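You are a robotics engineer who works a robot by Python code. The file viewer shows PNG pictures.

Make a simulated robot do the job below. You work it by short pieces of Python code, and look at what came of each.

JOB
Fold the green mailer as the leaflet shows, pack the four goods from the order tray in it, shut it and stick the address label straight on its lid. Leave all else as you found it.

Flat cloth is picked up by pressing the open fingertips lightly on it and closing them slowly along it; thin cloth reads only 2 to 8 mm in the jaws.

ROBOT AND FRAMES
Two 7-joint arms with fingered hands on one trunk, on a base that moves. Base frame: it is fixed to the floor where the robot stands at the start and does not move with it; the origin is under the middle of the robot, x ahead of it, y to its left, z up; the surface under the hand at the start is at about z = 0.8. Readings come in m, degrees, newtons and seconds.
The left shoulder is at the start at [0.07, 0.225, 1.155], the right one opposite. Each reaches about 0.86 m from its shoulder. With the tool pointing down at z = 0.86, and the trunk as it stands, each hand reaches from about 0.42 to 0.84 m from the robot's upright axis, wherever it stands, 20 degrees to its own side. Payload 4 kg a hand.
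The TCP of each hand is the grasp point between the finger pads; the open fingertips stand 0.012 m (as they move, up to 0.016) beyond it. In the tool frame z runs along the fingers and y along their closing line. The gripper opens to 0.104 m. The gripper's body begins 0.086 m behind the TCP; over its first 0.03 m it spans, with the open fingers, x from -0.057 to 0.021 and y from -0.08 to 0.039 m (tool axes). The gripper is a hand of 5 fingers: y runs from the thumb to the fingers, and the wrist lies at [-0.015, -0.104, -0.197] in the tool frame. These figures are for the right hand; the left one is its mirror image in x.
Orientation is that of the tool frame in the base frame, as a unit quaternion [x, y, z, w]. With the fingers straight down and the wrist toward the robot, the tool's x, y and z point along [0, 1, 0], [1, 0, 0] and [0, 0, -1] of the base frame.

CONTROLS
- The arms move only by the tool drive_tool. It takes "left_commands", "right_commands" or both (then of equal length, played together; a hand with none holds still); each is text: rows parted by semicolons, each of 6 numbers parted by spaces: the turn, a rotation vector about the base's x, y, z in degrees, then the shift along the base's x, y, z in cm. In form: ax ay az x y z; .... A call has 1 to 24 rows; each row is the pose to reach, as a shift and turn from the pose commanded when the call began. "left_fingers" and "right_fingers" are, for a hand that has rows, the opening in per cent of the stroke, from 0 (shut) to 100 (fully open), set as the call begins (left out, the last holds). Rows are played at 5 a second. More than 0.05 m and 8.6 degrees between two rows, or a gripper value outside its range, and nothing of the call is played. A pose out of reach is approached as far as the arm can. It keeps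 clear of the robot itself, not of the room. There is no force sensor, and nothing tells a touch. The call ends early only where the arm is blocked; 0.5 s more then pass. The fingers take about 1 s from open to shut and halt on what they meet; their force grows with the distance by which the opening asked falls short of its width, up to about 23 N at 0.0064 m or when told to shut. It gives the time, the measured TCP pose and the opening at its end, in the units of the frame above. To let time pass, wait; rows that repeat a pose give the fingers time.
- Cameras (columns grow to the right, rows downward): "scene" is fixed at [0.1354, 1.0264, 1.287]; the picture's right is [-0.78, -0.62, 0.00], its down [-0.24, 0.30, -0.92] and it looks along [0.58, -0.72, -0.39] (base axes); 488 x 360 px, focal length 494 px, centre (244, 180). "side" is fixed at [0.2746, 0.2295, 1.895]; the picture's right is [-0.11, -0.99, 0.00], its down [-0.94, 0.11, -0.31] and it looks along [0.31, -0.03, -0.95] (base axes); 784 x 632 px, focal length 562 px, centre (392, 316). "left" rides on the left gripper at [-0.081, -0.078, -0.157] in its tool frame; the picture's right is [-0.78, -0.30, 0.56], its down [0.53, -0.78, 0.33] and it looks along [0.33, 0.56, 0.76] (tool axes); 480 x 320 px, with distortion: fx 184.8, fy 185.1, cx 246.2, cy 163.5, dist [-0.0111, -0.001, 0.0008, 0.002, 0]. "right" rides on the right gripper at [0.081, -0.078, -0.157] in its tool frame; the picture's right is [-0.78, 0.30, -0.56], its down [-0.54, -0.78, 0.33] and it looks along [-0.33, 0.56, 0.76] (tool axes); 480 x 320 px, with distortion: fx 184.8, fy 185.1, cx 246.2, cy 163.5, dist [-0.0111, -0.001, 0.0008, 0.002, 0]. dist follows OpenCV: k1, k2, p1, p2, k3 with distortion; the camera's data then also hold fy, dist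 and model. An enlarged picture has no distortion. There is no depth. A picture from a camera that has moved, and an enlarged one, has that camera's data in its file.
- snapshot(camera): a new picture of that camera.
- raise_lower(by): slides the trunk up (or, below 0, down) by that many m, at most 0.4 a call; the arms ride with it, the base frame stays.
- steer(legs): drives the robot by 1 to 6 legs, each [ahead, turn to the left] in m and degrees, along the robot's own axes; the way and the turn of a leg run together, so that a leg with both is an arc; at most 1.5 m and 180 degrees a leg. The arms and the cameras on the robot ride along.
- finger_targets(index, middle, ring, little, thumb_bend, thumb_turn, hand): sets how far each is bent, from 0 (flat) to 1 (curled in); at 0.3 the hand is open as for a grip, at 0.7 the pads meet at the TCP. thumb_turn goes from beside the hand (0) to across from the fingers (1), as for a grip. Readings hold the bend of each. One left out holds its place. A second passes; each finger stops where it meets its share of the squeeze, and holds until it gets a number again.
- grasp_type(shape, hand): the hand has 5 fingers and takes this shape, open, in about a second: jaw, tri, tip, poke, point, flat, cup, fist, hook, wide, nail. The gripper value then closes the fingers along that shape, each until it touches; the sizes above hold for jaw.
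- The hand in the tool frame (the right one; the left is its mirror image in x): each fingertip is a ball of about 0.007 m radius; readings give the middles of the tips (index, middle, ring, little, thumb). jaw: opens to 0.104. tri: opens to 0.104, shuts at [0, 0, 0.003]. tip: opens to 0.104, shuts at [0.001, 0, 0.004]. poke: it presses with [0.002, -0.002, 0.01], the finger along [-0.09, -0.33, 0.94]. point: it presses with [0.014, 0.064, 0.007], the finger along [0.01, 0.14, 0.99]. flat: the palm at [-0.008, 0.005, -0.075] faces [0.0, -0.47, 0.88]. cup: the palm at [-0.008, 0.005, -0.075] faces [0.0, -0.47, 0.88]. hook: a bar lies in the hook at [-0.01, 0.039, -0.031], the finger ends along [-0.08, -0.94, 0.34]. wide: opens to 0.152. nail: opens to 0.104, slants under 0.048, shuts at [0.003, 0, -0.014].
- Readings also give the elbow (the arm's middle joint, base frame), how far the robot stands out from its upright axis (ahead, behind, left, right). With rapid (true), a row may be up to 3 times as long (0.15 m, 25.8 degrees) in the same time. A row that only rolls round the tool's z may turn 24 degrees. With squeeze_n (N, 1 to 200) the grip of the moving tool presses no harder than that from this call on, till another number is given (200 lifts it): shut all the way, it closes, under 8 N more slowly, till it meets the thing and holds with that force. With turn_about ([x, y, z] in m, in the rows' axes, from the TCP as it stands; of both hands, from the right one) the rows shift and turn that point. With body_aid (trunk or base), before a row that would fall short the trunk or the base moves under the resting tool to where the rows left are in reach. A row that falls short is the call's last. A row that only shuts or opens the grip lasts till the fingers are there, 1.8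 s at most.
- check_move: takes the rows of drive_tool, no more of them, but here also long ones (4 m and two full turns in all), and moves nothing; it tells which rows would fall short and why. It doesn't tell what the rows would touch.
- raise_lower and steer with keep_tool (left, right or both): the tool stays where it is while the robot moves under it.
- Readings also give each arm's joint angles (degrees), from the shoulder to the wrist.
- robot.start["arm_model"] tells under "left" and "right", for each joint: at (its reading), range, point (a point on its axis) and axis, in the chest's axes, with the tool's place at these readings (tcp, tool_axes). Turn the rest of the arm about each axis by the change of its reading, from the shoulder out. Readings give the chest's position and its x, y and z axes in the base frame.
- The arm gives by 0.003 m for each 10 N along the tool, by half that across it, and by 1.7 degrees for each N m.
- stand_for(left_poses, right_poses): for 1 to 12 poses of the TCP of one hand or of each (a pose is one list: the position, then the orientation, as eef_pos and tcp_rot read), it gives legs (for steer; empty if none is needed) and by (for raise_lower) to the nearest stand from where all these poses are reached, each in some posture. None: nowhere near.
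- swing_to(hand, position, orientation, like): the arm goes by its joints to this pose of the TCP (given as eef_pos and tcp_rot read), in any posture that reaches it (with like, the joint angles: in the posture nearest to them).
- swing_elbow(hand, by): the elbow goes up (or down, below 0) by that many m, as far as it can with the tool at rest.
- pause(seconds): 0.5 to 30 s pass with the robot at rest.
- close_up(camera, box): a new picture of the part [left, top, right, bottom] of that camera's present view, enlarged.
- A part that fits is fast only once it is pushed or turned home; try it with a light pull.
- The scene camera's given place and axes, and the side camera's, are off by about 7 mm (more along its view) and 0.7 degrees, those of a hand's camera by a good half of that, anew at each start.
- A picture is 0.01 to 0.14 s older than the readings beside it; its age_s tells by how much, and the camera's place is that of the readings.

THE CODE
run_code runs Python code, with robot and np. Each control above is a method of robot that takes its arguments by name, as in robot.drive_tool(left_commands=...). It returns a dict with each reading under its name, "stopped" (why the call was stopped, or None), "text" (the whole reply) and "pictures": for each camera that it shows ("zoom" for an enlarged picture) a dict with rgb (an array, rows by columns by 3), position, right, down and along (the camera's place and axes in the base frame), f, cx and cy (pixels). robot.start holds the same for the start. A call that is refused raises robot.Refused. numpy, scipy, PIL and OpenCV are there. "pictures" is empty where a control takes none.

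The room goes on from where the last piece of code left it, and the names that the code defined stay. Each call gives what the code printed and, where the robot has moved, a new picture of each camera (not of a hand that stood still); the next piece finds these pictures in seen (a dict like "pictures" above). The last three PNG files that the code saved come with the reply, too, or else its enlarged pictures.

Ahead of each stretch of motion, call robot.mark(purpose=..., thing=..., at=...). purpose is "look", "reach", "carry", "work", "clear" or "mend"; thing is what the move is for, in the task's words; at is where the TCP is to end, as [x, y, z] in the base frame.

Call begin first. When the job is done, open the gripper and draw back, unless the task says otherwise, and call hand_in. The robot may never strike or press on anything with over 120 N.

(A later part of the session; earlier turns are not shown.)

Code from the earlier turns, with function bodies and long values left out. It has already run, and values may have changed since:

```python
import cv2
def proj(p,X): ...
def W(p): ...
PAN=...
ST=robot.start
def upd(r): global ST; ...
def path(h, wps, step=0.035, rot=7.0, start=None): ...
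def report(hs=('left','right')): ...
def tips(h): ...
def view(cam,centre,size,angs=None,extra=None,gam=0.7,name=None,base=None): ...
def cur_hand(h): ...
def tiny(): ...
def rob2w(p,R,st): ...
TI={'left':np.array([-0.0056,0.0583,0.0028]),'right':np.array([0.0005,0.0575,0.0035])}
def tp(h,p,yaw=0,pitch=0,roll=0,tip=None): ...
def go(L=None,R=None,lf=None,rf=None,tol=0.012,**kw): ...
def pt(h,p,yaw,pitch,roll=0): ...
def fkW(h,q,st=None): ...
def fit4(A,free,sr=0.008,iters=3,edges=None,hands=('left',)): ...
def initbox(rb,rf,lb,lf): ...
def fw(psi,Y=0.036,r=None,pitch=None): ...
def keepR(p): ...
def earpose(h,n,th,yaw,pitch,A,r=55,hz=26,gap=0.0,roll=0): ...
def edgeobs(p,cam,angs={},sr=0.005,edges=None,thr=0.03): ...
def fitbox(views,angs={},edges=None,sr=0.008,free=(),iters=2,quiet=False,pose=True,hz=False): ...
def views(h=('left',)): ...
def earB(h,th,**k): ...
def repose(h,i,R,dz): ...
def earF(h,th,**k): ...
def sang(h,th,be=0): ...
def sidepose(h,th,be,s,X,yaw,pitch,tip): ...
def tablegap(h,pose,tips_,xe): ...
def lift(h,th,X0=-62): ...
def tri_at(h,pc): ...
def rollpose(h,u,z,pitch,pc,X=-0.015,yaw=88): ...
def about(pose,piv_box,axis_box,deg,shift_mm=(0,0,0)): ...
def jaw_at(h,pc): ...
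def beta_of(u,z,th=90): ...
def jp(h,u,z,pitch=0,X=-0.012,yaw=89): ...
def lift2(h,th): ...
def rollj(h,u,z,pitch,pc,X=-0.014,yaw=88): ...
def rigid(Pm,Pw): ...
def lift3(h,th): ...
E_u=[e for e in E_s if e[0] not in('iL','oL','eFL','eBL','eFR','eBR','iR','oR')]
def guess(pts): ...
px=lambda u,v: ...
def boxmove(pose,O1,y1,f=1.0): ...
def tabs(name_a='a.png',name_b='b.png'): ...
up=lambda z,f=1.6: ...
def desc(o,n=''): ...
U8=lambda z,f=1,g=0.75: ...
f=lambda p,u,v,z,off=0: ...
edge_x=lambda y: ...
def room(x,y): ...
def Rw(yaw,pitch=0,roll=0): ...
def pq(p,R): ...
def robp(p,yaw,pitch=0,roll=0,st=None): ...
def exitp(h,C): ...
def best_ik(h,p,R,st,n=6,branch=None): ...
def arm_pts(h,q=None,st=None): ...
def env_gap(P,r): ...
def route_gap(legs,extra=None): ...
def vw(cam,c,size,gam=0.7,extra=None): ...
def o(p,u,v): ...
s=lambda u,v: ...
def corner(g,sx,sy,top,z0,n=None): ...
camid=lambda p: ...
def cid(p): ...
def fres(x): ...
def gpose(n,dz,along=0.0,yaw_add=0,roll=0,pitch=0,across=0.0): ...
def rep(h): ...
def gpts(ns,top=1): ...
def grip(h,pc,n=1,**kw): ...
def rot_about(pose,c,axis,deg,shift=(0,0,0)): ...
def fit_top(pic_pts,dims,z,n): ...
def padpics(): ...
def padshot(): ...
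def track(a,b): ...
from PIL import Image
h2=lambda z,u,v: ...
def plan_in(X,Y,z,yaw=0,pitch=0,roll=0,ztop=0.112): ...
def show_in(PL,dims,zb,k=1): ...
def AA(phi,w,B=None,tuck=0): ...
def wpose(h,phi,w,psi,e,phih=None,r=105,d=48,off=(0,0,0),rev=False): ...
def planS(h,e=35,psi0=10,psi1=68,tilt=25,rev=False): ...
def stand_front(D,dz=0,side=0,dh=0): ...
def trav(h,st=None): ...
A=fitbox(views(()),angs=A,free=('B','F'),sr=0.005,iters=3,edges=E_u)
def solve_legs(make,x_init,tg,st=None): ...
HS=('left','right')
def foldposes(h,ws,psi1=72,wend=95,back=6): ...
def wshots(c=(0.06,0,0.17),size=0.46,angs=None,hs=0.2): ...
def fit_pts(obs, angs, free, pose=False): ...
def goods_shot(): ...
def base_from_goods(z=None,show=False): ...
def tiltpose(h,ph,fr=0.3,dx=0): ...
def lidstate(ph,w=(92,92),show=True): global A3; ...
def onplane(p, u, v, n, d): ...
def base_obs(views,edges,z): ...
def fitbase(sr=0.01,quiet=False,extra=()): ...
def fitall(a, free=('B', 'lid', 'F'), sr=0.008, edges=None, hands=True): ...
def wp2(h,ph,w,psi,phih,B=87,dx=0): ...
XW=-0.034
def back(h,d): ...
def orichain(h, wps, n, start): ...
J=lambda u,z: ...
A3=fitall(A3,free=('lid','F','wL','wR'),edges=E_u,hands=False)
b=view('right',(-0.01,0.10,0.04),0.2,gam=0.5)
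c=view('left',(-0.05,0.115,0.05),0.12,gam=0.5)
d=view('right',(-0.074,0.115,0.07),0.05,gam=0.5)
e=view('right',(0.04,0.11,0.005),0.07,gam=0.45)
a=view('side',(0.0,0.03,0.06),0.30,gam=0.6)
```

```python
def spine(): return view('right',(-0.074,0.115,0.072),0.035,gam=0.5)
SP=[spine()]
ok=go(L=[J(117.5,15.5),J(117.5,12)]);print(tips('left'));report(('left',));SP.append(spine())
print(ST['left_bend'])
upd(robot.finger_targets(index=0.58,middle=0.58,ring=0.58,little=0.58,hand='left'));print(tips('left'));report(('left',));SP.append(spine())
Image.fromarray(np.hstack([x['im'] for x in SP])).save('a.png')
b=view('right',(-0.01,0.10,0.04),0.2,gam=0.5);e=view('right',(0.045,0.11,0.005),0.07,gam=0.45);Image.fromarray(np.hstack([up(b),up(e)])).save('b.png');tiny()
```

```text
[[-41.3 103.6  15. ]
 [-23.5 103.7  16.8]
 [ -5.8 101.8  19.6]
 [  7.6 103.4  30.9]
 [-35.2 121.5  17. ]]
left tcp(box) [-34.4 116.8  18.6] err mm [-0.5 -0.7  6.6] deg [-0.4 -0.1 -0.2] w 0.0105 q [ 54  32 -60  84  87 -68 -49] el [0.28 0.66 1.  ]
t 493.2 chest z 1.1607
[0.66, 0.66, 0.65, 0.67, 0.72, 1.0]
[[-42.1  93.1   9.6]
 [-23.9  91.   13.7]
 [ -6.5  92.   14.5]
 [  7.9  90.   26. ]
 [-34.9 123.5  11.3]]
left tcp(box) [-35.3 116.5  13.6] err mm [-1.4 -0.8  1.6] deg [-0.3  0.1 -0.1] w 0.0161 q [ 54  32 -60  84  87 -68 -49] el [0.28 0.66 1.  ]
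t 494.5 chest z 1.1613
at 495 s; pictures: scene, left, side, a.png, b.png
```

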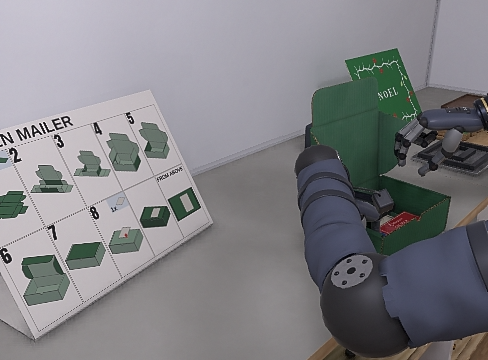

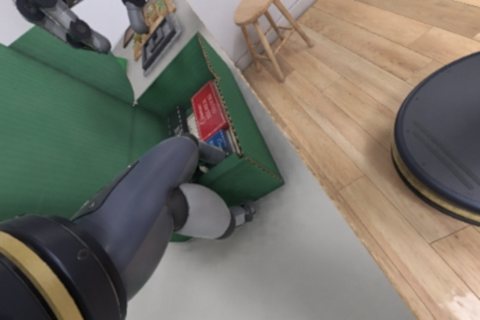

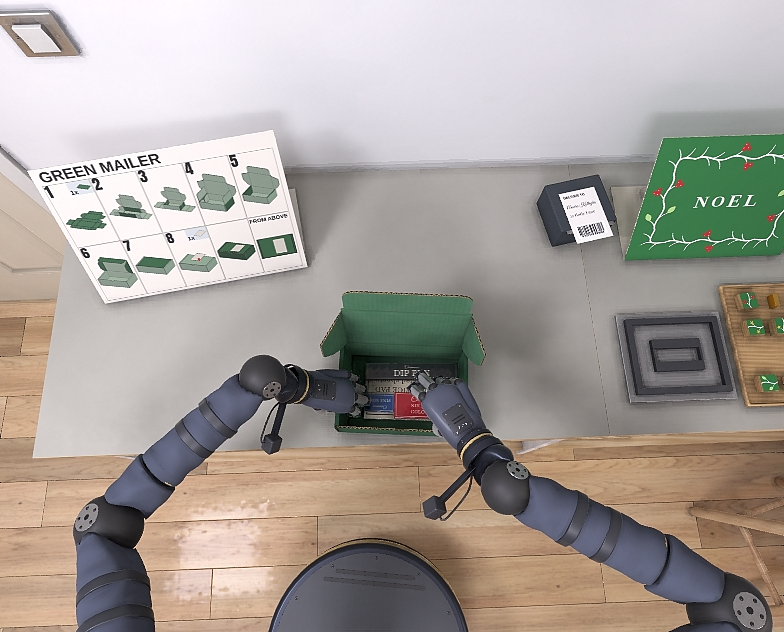

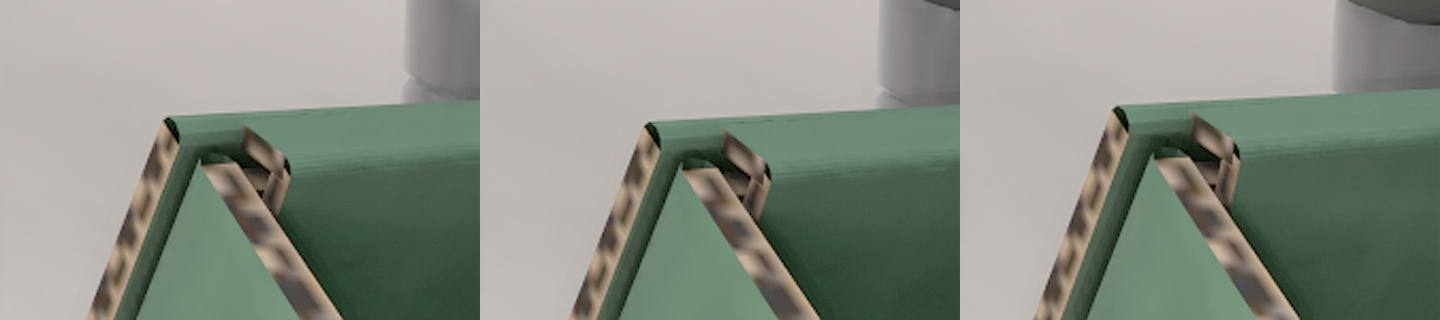

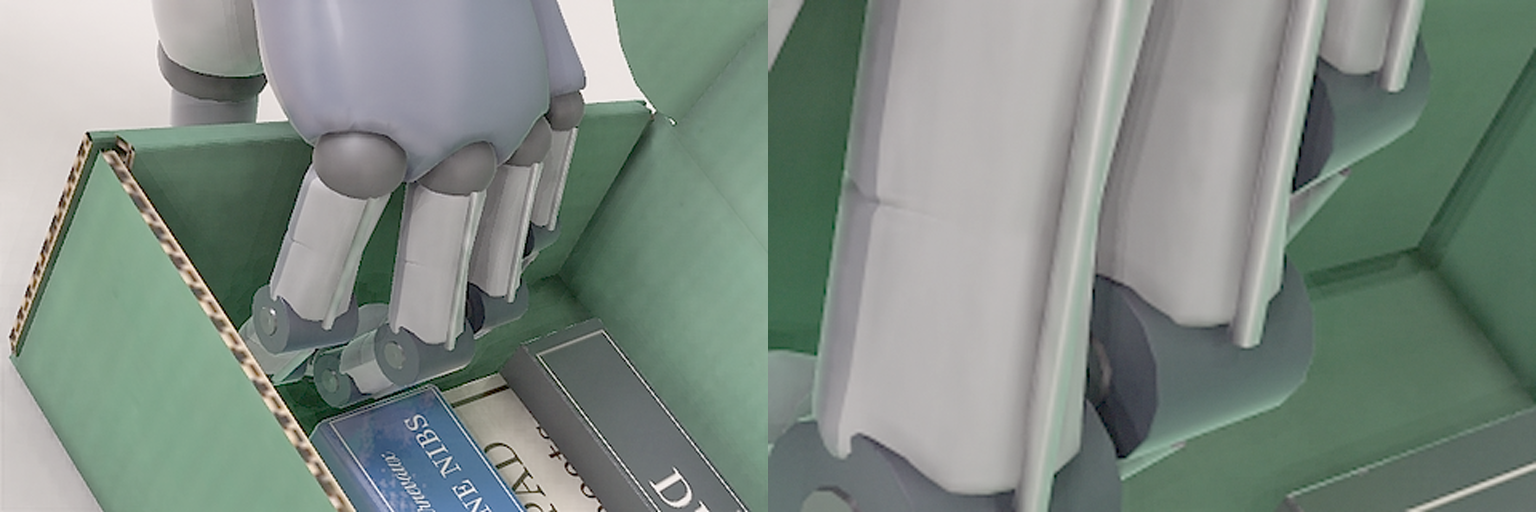

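```python
A3=fitall(A3,free=('lid','F','wL','wR'),edges=E_u,hands=False)
nX=np.array([1.,0,0])
def rect(z,Xp,y0,z0,span=0.024,n=480):
    ys=np.linspace(y0+span/2,y0-span/2,n);zs=np.linspace(z0+span/2,z0-span/2,n);Yg,Zg=np.meshgrid(ys,zs)
    q=proj(z,W(np.c_[np.full(Yg.size,Xp),Yg.ravel(),Zg.ravel()])).reshape(n,n,2).astype(np.float32)-0.5
    return cv2.remap(z['im'],q[...,0],q[...,1],cv2.INTER_CUBIC)
ims=[rect(s,-0.074,0.113,0.069) for s in SP]
sr_=view('scene',(-0.074,-0.115,0.072),0.08,gam=0.5);lr_=view('left',(-0.074,-0.115,0.072),0.08,gam=0.5)
Image.fromarray(np.hstack(ims)).save('a.png')
Image.fromarray(np.hstack([rect(sr_,-0.074,-0.113,0.069),cv2.resize(sr_['im'],(650,480)),cv2.resize(lr_['im'],(720,480))])).save('b.png');tiny()
print(tips('left'))
```

```text
box [0.464  0.1943 0.8005] -8.69 12 [30, 28, 25, 23, 21] med 0.28 {'lid': -2.7, 'F': 93.9, 'wL': 60.3, 'wR': 69.5} phi 95.7
[[-41.5  95.4   9.6]
 [-23.3  93.2  13.7]
 [ -5.9  94.   14.5]
 [  8.5  91.9  26. ]
 [-34.1 125.8  11.3]]
at 495 s; pictures: a.png, b.png
```

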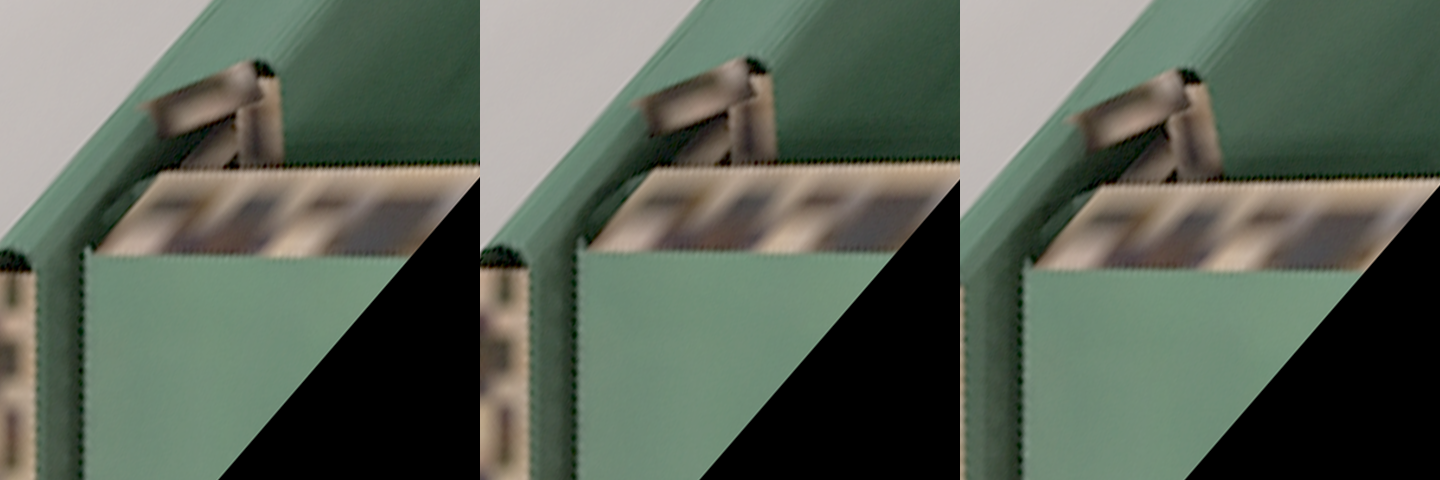

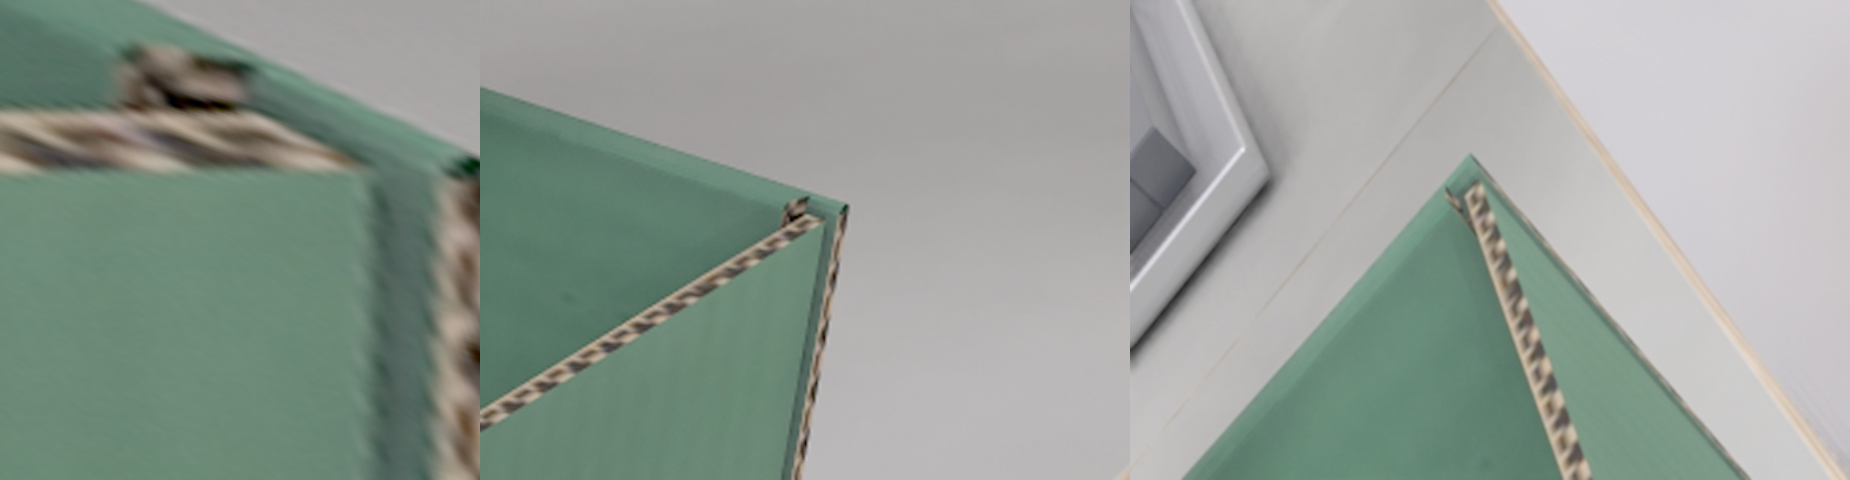

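```python
import os
print(os.getcwd(),len(os.listdir('.')),sorted(os.listdir('.'))[:60])
pics=[(k,v) for k,v in list(globals().items()) if isinstance(v,dict) and 'rgb' in v and 'f' in v]
print([(k,np.asarray(v['rgb']).shape[:2],round(v['f']),np.round(v['position'],2).tolist()) for k,v in pics])
```

```text
/workdir/runs/start0 11 ['.link', '.mark', '.new', '.shown', 'a.png', 'b.png', 'c.png', 'now.json', 'pics', 'printed.txt', 't.png']
[('S0', (320, 480), 327, [0.45, -1.04, 1.0]), ('zs0', (632, 784), 1367, [0.27, 0.23, 1.9]), ('zc0', (360, 488), 928, [0.14, 1.03, 1.29]), ('zl0', (320, 480), 222, [0.51, 0.13, 1.17]), ('z1', (320, 480), 448, [0.45, -1.08, 1.01]), ('z2', (632, 784), 2776, [0.28, 0.23, 1.9]), ('z3', (320, 480), 736, [0.41, -0.63, 1.05]), ('z4', (320, 480), 567, [0.38, 0.02, 0.97]), ('z5', (360, 488), 1700, [0.14, 1.02, 1.29]), ('z6', (320, 480), 940, [0.33, 0.12, 0.97]), ('z7', (632, 784), 8996, [0.28, 0.23, 1.9]), ('c', (320, 480), 662, [0.37, 0.4, 0.98]), ('d', (320, 480), 1947, [0.27, 0.18, 1.06]), ('a', (632, 784), 2734, [0.28, 0.23, 1.9]), ('b', (320, 480), 659, [0.27, 0.18, 1.06]), ('sd', (632, 784), 2755, [0.28, 0.23, 1.9]), ('z1_', (632, 784), 1269, [0.27, 0.23, 1.9]), ('z2_', (360, 488), 659, [0.14, 1.03, 1.29]), ('zs', (632, 784), 1638, [0.28, 0.23, 1.9]), ('zl', (320, 480), 401, [0.38, 0.55, 1.19]), ('zA', (320, 480), 634, [0.33, 0.11, 0.96]), ('sd_', (632, 784), 562, [0.28, 0.23, 1.9]), ('za', (320, 480), 416, [0.28, -0.79, 1.05]), ('zb', (320, 480), 2726, [-0.31, -0.74, 1.05]), ('zc', (320, 480), 464, [0.34, -1.02, 0.98]), ('e', (320, 480), 2350, [0.27, 0.18, 1.06]), ('z8', (360, 488), 5934, [0.14, 1.02, 1.29]), ('zl2', (632, 784), 5922, [0.28, 0.23, 1.9]), ('z4b', (320, 480), 2672, [0.33, 0.12, 0.97]), ('z3b', (320, 480), 1798, [0.31, 0.29, 1.02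]), ('z3c', (320, 480), 1478, [0.31, 0.29, 1.02]), ('zz', (632, 784), 3993, [0.28, 0.23, 1.9]), ('ze', (320, 480), 1784, [0.38, 0.02, 0.97]), ('sc', (360, 488), 1576, [0.14, 1.02, 1.29]), ('zd', (320, 480), 2726, [-0.31, -0.74, 1.05]), ('z_', (632, 784), 8461, [0.28, 0.23, 1.9]), ('zf', (320, 480), 1827, [0.41, 0.42, 0.97]), ('zg', (360, 488), 7912, [0.14, 1.02, 1.29]), ('zh', (320, 480), 1478, [0.41, 0.42, 0.97]), ('zi', (320, 480), 1465, [0.38, 0.02, 0.97]), ('T1', (320, 480), 185, [0.09, -0.38, 1.1]), ('zr', (320, 480), 382, [0.26, -0.03, 1.18]), ('G1', (320, 480), 1585, [-0.17, -0.83, 1.06]), ('G2', (320, 480), 1638, [-0.17, -0.83, 1.06]), ('G3', (320, 480), 876, [0.27, -0.73, 1.13]), ('G4', (320, 480), 1075, [0.27, -0.73, 1.13]), ('G5', (360, 488), 4239, [0.14, 1.02, 1.29]), ('GL', (320, 480), 440, [0.27, -0.73, 1.13]), ('GR', (320, 480), 716, [-0.17, -0.83, 1.06]), ('H1', (320, 480), 557, [0.28, -0.79, 1.09]), ('H2', (320, 480), 1200, [-0.17, -0.83, 1.05]), ('H3', (360, 488), 4945, [0.14, 1.02, 1.29]), ('H4', (320, 480), 1179, [0.28, -0.79, 1.09]), ('H5', (320, 480), 2256, [-0.17, -0.83, 1.05]), ('S1', (320, 480), 327, [0.45, -1.04, 1.0]), ('S2', (320, 480), 327, [0.28, -0.79, 1.07]), ('pa', (320, 480), 590, [0.53, -0.98, 0.95]), ('pb', (320, 480), 590, [0.52, -0.98, 0.98]), ('LBL_SIDE', (632, 784), 3643, [0.28, 0.23, 1.9]), ('pc_', (320, 480), 590, [0.29, -0.79, 1.05]), ('LBL_L', (320, 480), 862, [0.35, -0.14, 1.09]), ('LBL_R', (320, 480), 1214, [0.41, -0.64, 1.06]), ('z0', (320, 480), 386, [0.3, -0.81, 1.1]), ('zb2', (320, 480), 2726, [-0.1, -0.86, 1.06]), ('pd_', (320, 480), 590, [0.42, -0.19, 1.05]), ('LBL_L2', (320, 480), 760, [0.42, -0.19, 1.05]), ('GREF', (632, 784), 2776, [0.28, 0.23, 1.9]), ('b2', (320, 480), 1876, [0.38, 0.29, 1.13]), ('raw', (632, 784),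 2776, [0.28, 0.23, 1.9]), ('sr_', (360, 488), 5886, [0.14, 1.02, 1.29]), ('lr_', (320, 480), 1545, [0.37, 0.4, 0.98])]
at 495 s; pictures: none, as the robot has not moved
```

```python
def th(v,w=512):
    im=np.asarray(v.get('im',v['rgb'])).astype(np.uint8)
    if 'im' not in v: im=U8(v,1,0.55)
    return cv2.resize(im,(w,int(w*2/3)))
names=['z7','z4b','z3b','z3c','zl2','ze','zf','zh','zi']
tiles=[cv2.putText(th(globals()[n]).copy(),n,(5,20),0,0.7,(255,0,0),2) for n in names]
Image.fromarray(np.vstack([np.hstack(tiles[i:i+3]) for i in (0,3,6)])).save('a.png');tiny()
```

```text
at 495 s; pictures: a.png
```

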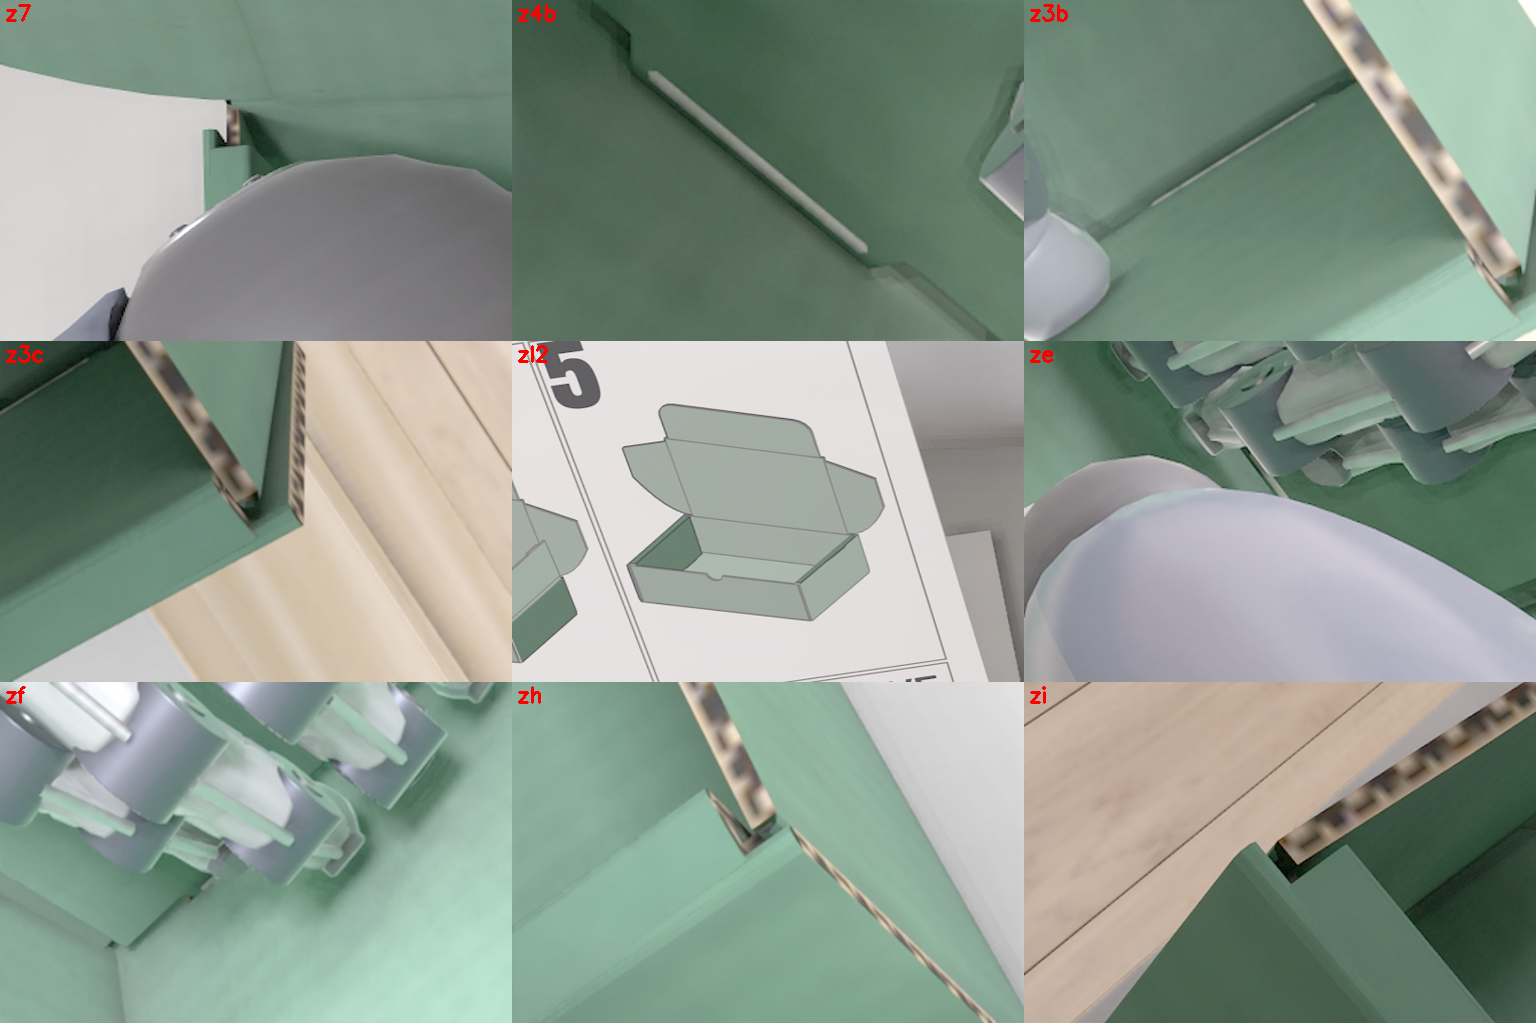

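```python
import inspect
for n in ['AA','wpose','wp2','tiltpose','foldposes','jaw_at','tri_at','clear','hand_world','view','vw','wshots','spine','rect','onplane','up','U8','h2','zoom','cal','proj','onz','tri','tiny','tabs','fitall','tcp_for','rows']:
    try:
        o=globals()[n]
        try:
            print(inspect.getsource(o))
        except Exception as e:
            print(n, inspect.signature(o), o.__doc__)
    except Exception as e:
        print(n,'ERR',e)
print(TI); print(HS.keys() if hasattr(HS,'keys') else type(HS))
report()
print(tips('left')); print(tips('right'))
```

```text
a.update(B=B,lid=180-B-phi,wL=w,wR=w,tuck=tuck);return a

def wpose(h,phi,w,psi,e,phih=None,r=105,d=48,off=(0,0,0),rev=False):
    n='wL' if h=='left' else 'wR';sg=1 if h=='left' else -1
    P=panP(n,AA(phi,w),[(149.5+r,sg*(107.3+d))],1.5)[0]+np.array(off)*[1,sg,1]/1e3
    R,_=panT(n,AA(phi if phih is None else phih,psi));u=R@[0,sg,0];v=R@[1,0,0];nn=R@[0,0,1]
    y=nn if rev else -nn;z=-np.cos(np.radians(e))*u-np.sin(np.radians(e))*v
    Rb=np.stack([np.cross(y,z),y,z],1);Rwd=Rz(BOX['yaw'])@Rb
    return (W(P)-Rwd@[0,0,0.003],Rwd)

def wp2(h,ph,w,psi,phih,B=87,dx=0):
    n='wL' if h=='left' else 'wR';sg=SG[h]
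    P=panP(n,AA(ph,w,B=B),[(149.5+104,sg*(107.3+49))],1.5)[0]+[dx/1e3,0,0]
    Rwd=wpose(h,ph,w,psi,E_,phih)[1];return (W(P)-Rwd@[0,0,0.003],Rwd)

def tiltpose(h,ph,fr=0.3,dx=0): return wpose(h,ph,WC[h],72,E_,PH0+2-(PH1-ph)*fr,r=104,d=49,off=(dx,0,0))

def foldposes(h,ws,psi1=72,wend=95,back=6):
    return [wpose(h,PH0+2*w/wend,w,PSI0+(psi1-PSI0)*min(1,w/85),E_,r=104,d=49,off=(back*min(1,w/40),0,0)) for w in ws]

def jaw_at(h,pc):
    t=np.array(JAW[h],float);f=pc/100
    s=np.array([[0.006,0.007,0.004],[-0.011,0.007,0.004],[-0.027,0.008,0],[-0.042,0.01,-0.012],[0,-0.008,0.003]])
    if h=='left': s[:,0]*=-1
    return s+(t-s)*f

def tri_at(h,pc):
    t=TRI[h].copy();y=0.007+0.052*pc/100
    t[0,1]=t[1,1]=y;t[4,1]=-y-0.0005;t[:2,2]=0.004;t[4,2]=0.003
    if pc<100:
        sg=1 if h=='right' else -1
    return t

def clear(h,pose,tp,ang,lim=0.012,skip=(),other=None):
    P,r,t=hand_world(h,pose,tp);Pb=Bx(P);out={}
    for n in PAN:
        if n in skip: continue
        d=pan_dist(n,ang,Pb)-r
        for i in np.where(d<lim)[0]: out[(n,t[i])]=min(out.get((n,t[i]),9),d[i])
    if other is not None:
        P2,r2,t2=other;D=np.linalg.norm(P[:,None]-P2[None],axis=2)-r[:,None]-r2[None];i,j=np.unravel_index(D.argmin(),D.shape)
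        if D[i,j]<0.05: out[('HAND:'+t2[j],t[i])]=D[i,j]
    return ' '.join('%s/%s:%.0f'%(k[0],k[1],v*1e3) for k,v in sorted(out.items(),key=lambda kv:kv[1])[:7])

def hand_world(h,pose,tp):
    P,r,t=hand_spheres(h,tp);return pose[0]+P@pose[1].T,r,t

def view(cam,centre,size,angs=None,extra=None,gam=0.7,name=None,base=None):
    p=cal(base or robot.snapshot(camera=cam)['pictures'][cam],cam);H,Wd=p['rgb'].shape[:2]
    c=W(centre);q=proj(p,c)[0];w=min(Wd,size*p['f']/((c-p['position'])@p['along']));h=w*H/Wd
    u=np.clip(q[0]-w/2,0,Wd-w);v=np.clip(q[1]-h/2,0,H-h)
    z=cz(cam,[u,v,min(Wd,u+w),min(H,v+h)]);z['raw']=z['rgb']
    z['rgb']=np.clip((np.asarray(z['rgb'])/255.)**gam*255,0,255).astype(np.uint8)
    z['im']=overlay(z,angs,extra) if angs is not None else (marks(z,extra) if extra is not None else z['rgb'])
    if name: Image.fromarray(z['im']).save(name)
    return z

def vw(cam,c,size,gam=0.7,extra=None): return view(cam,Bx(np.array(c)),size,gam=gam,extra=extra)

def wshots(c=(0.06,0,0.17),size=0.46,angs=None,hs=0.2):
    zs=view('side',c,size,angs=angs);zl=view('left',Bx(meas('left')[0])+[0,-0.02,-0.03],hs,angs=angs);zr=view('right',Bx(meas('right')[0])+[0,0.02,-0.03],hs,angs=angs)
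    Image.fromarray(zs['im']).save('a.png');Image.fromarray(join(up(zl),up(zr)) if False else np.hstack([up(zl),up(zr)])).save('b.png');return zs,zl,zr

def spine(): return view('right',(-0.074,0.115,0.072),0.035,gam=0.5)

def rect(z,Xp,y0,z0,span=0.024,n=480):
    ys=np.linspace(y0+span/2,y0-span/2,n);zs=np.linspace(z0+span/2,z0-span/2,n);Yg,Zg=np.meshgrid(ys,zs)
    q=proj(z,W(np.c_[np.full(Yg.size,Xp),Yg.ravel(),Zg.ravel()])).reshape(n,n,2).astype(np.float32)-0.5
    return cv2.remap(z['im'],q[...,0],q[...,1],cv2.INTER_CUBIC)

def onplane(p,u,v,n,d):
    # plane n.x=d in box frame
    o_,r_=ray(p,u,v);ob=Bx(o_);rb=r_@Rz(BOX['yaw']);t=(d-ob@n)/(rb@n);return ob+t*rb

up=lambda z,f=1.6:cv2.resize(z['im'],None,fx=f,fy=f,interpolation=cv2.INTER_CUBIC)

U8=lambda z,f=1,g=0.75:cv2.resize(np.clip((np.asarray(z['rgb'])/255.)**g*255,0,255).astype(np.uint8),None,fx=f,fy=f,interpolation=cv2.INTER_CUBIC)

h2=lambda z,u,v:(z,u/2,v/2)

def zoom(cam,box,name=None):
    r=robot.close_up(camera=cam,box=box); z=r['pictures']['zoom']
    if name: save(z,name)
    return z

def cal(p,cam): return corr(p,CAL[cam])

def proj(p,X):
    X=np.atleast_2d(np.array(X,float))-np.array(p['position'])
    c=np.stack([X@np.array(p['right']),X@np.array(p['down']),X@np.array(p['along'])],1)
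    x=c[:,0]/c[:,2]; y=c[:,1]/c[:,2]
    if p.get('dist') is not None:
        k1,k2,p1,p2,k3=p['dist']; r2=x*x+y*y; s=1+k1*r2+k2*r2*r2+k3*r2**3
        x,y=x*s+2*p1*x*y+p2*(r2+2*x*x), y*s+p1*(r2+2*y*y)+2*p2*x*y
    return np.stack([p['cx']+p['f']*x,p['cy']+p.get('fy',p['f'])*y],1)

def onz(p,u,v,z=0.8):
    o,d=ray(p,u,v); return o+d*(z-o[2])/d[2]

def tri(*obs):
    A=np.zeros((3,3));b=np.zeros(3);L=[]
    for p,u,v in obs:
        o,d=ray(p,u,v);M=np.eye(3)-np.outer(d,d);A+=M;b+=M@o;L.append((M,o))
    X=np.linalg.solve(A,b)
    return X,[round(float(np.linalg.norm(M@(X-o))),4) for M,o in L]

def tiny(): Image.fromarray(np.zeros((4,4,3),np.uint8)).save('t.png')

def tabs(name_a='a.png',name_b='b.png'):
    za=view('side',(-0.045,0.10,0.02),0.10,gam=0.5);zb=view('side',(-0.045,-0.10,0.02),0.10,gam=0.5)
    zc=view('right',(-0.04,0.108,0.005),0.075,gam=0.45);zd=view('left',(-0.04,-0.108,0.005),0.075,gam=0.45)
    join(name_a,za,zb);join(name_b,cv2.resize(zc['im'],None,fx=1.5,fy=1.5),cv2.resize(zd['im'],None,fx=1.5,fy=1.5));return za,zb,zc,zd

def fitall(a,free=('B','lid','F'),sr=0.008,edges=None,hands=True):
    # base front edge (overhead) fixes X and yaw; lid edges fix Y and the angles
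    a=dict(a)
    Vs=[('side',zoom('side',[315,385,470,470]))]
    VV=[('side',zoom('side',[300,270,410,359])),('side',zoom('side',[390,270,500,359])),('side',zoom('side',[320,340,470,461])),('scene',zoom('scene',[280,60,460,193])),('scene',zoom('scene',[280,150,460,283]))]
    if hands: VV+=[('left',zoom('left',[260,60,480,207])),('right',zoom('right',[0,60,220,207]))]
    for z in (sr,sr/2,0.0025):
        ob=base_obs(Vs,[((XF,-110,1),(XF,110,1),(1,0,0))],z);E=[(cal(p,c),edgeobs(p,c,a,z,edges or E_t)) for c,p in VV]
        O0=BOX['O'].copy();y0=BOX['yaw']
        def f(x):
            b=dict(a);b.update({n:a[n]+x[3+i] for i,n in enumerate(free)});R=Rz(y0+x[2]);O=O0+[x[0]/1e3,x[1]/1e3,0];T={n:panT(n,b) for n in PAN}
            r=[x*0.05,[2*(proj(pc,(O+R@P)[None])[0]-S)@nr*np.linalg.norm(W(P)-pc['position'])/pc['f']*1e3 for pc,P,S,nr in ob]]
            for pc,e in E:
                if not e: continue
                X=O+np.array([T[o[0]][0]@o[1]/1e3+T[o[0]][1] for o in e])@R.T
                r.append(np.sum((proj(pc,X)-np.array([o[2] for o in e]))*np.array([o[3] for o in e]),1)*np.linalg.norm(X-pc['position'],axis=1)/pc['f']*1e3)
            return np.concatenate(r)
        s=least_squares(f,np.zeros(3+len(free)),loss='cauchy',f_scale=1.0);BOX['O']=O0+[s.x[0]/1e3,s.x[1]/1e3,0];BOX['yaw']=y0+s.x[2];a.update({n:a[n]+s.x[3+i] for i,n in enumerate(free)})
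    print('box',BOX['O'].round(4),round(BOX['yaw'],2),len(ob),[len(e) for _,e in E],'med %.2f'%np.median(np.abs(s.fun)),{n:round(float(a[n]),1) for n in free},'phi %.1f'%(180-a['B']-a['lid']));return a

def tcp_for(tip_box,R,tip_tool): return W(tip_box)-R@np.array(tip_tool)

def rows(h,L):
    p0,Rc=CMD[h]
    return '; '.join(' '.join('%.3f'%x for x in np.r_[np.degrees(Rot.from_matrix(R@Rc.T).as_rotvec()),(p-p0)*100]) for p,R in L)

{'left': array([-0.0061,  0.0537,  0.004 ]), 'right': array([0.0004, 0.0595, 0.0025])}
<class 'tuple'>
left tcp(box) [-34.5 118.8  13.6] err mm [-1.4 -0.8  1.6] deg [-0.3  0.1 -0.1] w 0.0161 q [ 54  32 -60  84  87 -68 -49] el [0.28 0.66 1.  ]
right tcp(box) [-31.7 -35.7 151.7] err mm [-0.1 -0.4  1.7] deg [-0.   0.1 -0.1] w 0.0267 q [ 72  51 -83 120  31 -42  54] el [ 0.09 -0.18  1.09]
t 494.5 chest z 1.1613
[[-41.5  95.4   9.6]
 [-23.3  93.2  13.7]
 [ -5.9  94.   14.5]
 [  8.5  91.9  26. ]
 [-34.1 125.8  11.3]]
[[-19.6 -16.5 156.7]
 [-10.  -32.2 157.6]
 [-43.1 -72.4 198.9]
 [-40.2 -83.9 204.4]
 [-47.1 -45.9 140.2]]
at 495 s; pictures: none, as the robot has not moved
```

```python
from PIL import Image
for c in ['side','scene','right','left']:
    p=robot.snapshot(camera=c)['pictures'][c]; seen[c]=p
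im=[Image.fromarray(np.asarray(seen[c]['rgb']).astype(np.uint8)) for c in ['side','scene','right','left']]
im[0].save('a.png'); im[1].resize((976,720)).save('b.png')
w=Image.new('RGB',(960,1280)); w.paste(im[2].resize((960,640)),(0,0)); w.paste(im[3].resize((960,640)),(0,640)); w.save('c.png')
```

```text
at 495 s; pictures: a.png, b.png, c.png
```

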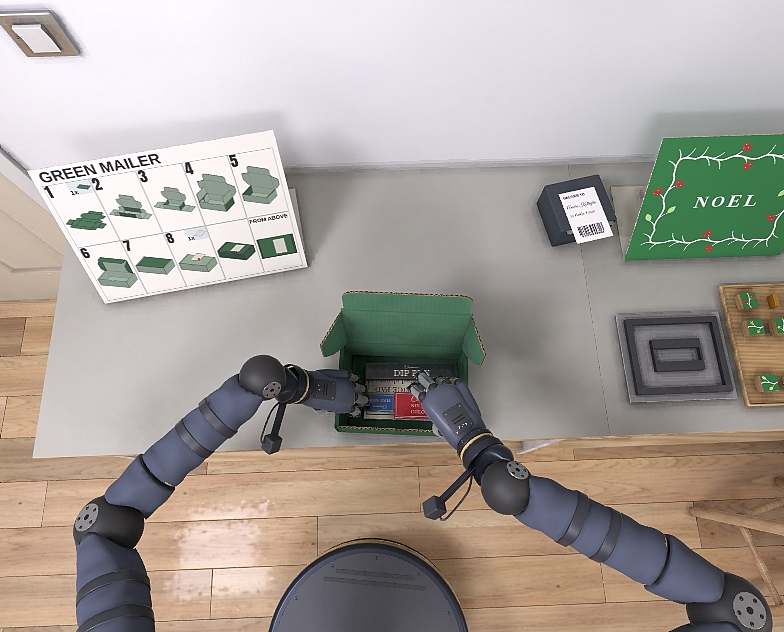

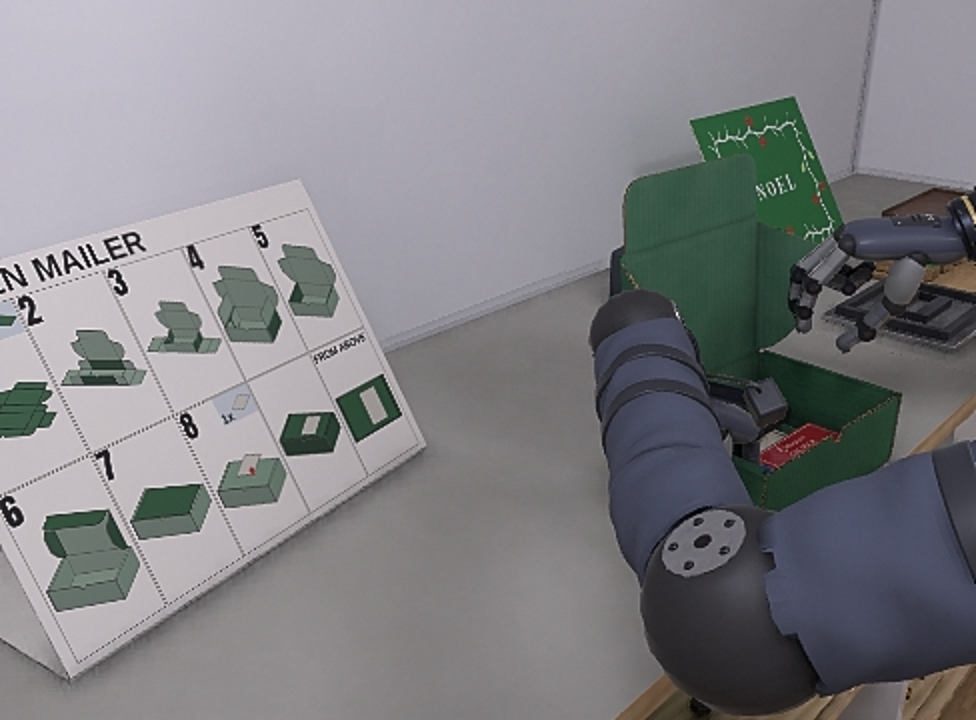

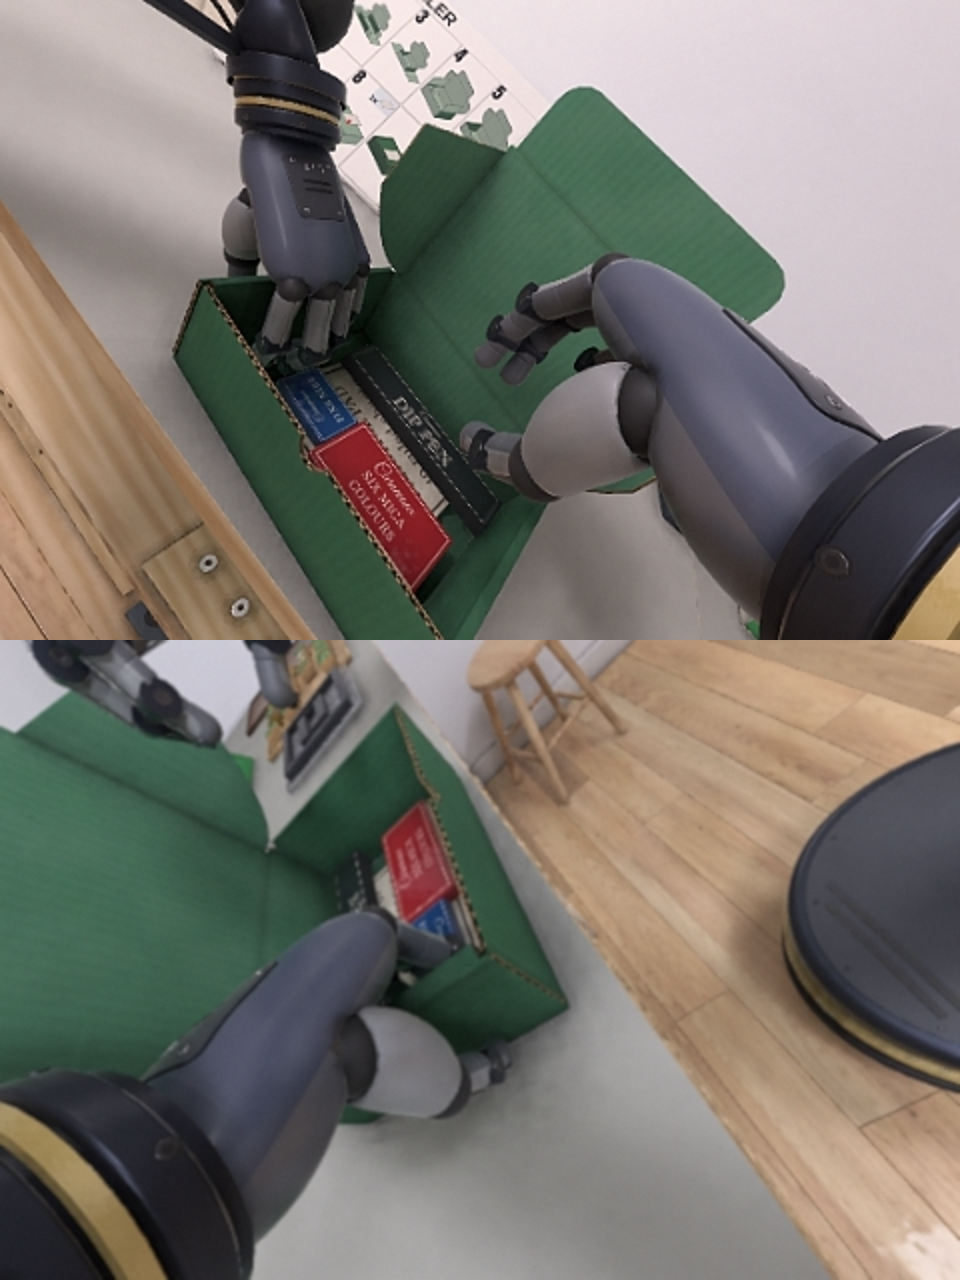

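```python
z1=spine(); z2=view('right',(-0.04,0.10,0.03),0.12,gam=0.5); z3=view('left',(-0.06,0.11,0.05),0.10,gam=0.5); z4=view('side',(0,0.07,0.03),0.20,gam=0.5)
Image.fromarray(np.hstack([up(z1),up(z2)])).save('a.png'); Image.fromarray(up(z3,2)).save('b.png'); Image.fromarray(up(z4,1.3)).save('c.png')
print(PAN.keys())
for k,v in PAN.items(): print(k,v)
```

```text
dict_keys(['floor', 'F', 'B', 'lid', 'tuck', 'oL', 'sL', 'iL', 'eFL', 'eBL', 'wL', 'oR', 'sR', 'iR', 'eFR', 'eBR', 'wR'])
floor (None, None, None, [(-78, -117.5), (78, -117.5), (78, 117.5), (-78, 117.5)])
F ('floor', (-78, 0), (0, 1, 0), [(-78, -115.4), (-78, 115.4), (-149.5, 115.4), (-149.5, -115.4)])
B ('floor', (78, 0), (0, -1, 0), [(78, -115.4), (78, 115.4), (149.5, 115.4), (149.5, -115.4)])
lid ('B', (149.5, 0), (0, -1, 0), [(149.5, -107.8), (149.5, 107.8), (299.7, 107.8), (299.7, -107.8)])
tuck ('lid', (299, 0), (0, -1, 0), [(299, -102.5), (299, 102.5), (350, 102.5), (362, 97), (366, 85), (366, -85), (362, -97), (350, -102.5)])
oL ('floor', (0, 117.5), (1, 0, 0), [(-77.8, 117.5), (77.8, 117.5), (77.8, 191.5), (-77.8, 191.5)])
sL ('oL', (0, 191.5), (1, 0, 0), [(-74, 191.5), (74, 191.5), (74, 194.5), (-74, 194.5)])
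iL ('sL', (0, 194.5), (1, 0, 0), [(-74, 194.5), (74, 194.5), (70.7, 266.3), (-70.7, 266.3)])
eFL ('F', (0, 114.7), (1, 0, 0), [(-80, 114.7), (-80, 184), (-83, 187.4), (-131.6, 187.4), (-144, 164), (-148, 114.7)])
eBL ('B', (0, 114.7), (1, 0, 0), [(80, 114.7), (80, 184), (83, 187.4), (131.6, 187.4), (144, 164), (148, 114.7)])
wL ('lid', (0, 107.3), (1, 0, 0), [(152, 107.3), (154, 119), (163, 133), (187, 154), (215.4, 171), (270.6, 171), (292, 107.3)])
oR ('floor', (0, -117.5), (-1, 0, 0), [(-77.8, -117.5), (77.8, -117.5), (77.8, -191.5), (-77.8, -191.5)])
sR ('oR', (0, -191.5), (-1, 0, 0), [(-74, -191.5), (74, -191.5), (74, -194.5), (-74, -194.5)])
iR ('sR', (0, -194.5), (-1, 0, 0), [(-74, -194.5), (74, -194.5), (70.7, -269.5), (-70.7, -269.5)])
eFR ('F', (0, -114.7), (-1, 0, 0), [(-80, -114.7), (-80, -184), (-83, -187.4), (-131.6, -187.4), (-144, -164), (-148, -114.7)])
eBR ('B', (0, -114.7), (-1, 0, 0), [(80, -114.7), (80, -184), (83, -187.4), (131.6, -187.4), (144, -164), (148, -114.7)])
wR ('lid', (0, -107.3), (-1, 0, 0), [(152, -107.3), (154, -119), (163, -133), (187, -154), (215.4, -171), (270.6, -171), (292, -107.3)])
at 495 s; pictures: a.png, b.png, c.png
```

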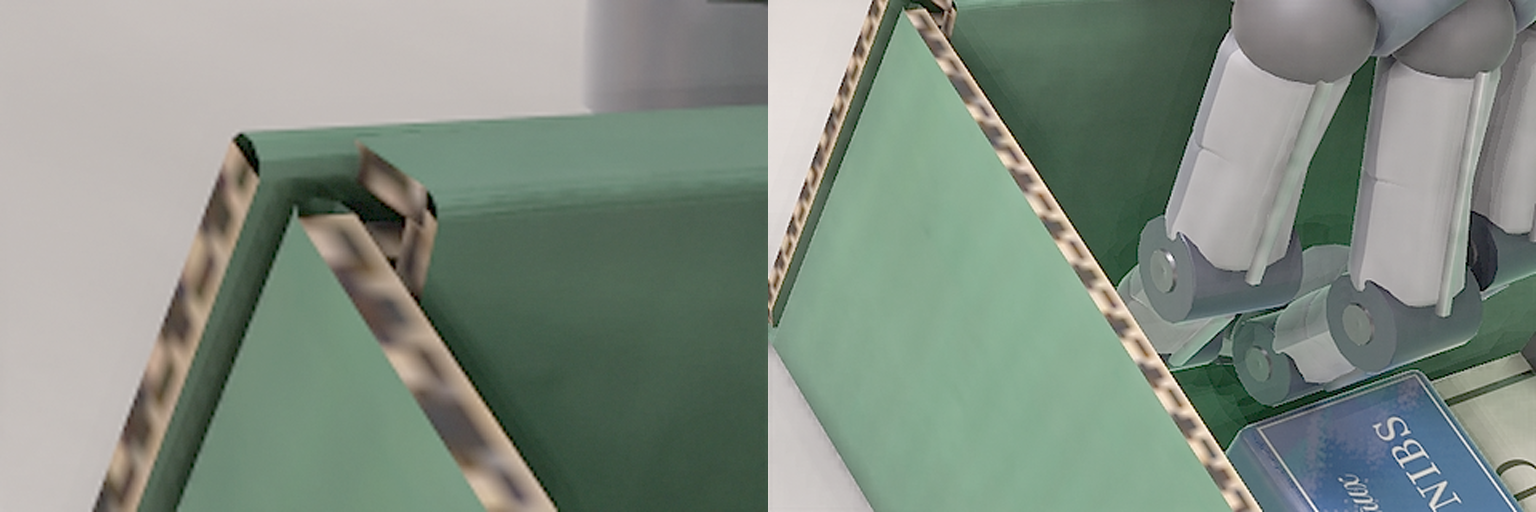

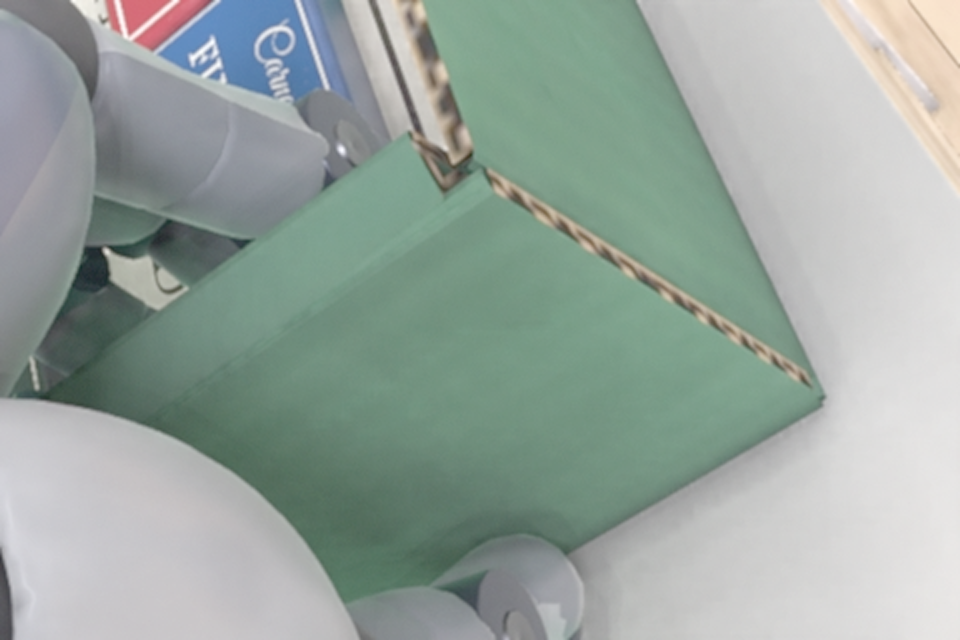

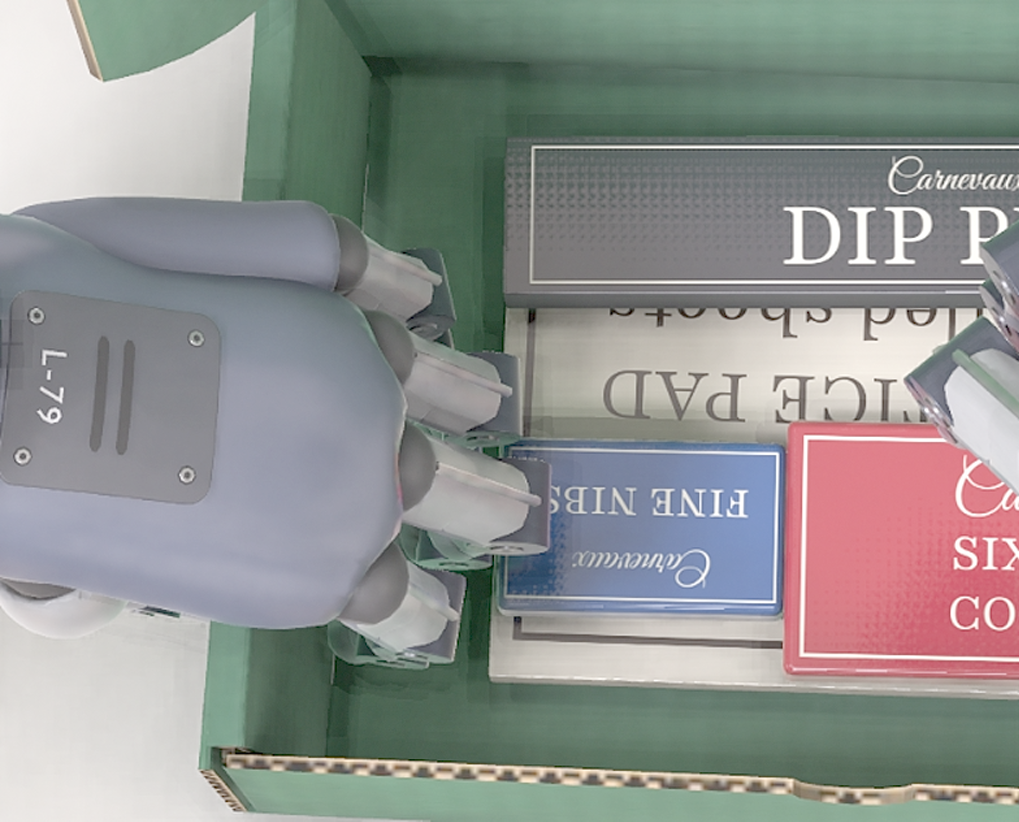

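```python
def enh(z,f=1.0,lo=1,hi=99):
    a=np.asarray(z['raw']).astype(float); g=a[...,1]; l,h=np.percentile(g,[lo,hi]); return cv2.resize(np.clip((a-l*0.7)/(h-l*0.7),0,1)**0.7*255,None,fx=f,fy=f,interpolation=cv2.INTER_CUBIC).clip(0,255).astype(np.uint8)
za=view('side',(0.045,0.10,0.005),0.085,gam=0.5);zb=view('side',(0.045,-0.10,0.005),0.085,gam=0.5)
zc=view('right',(0.045,0.10,0.005),0.075,gam=0.5)
Image.fromarray(enh(za,1.2,1,70)).save('a.png');Image.fromarray(enh(zb,1.2,1,70)).save('b.png');Image.fromarray(enh(zc,2,1,70)).save('c.png')
```

```text
at 495 s; pictures: a.png, b.png, c.png
```

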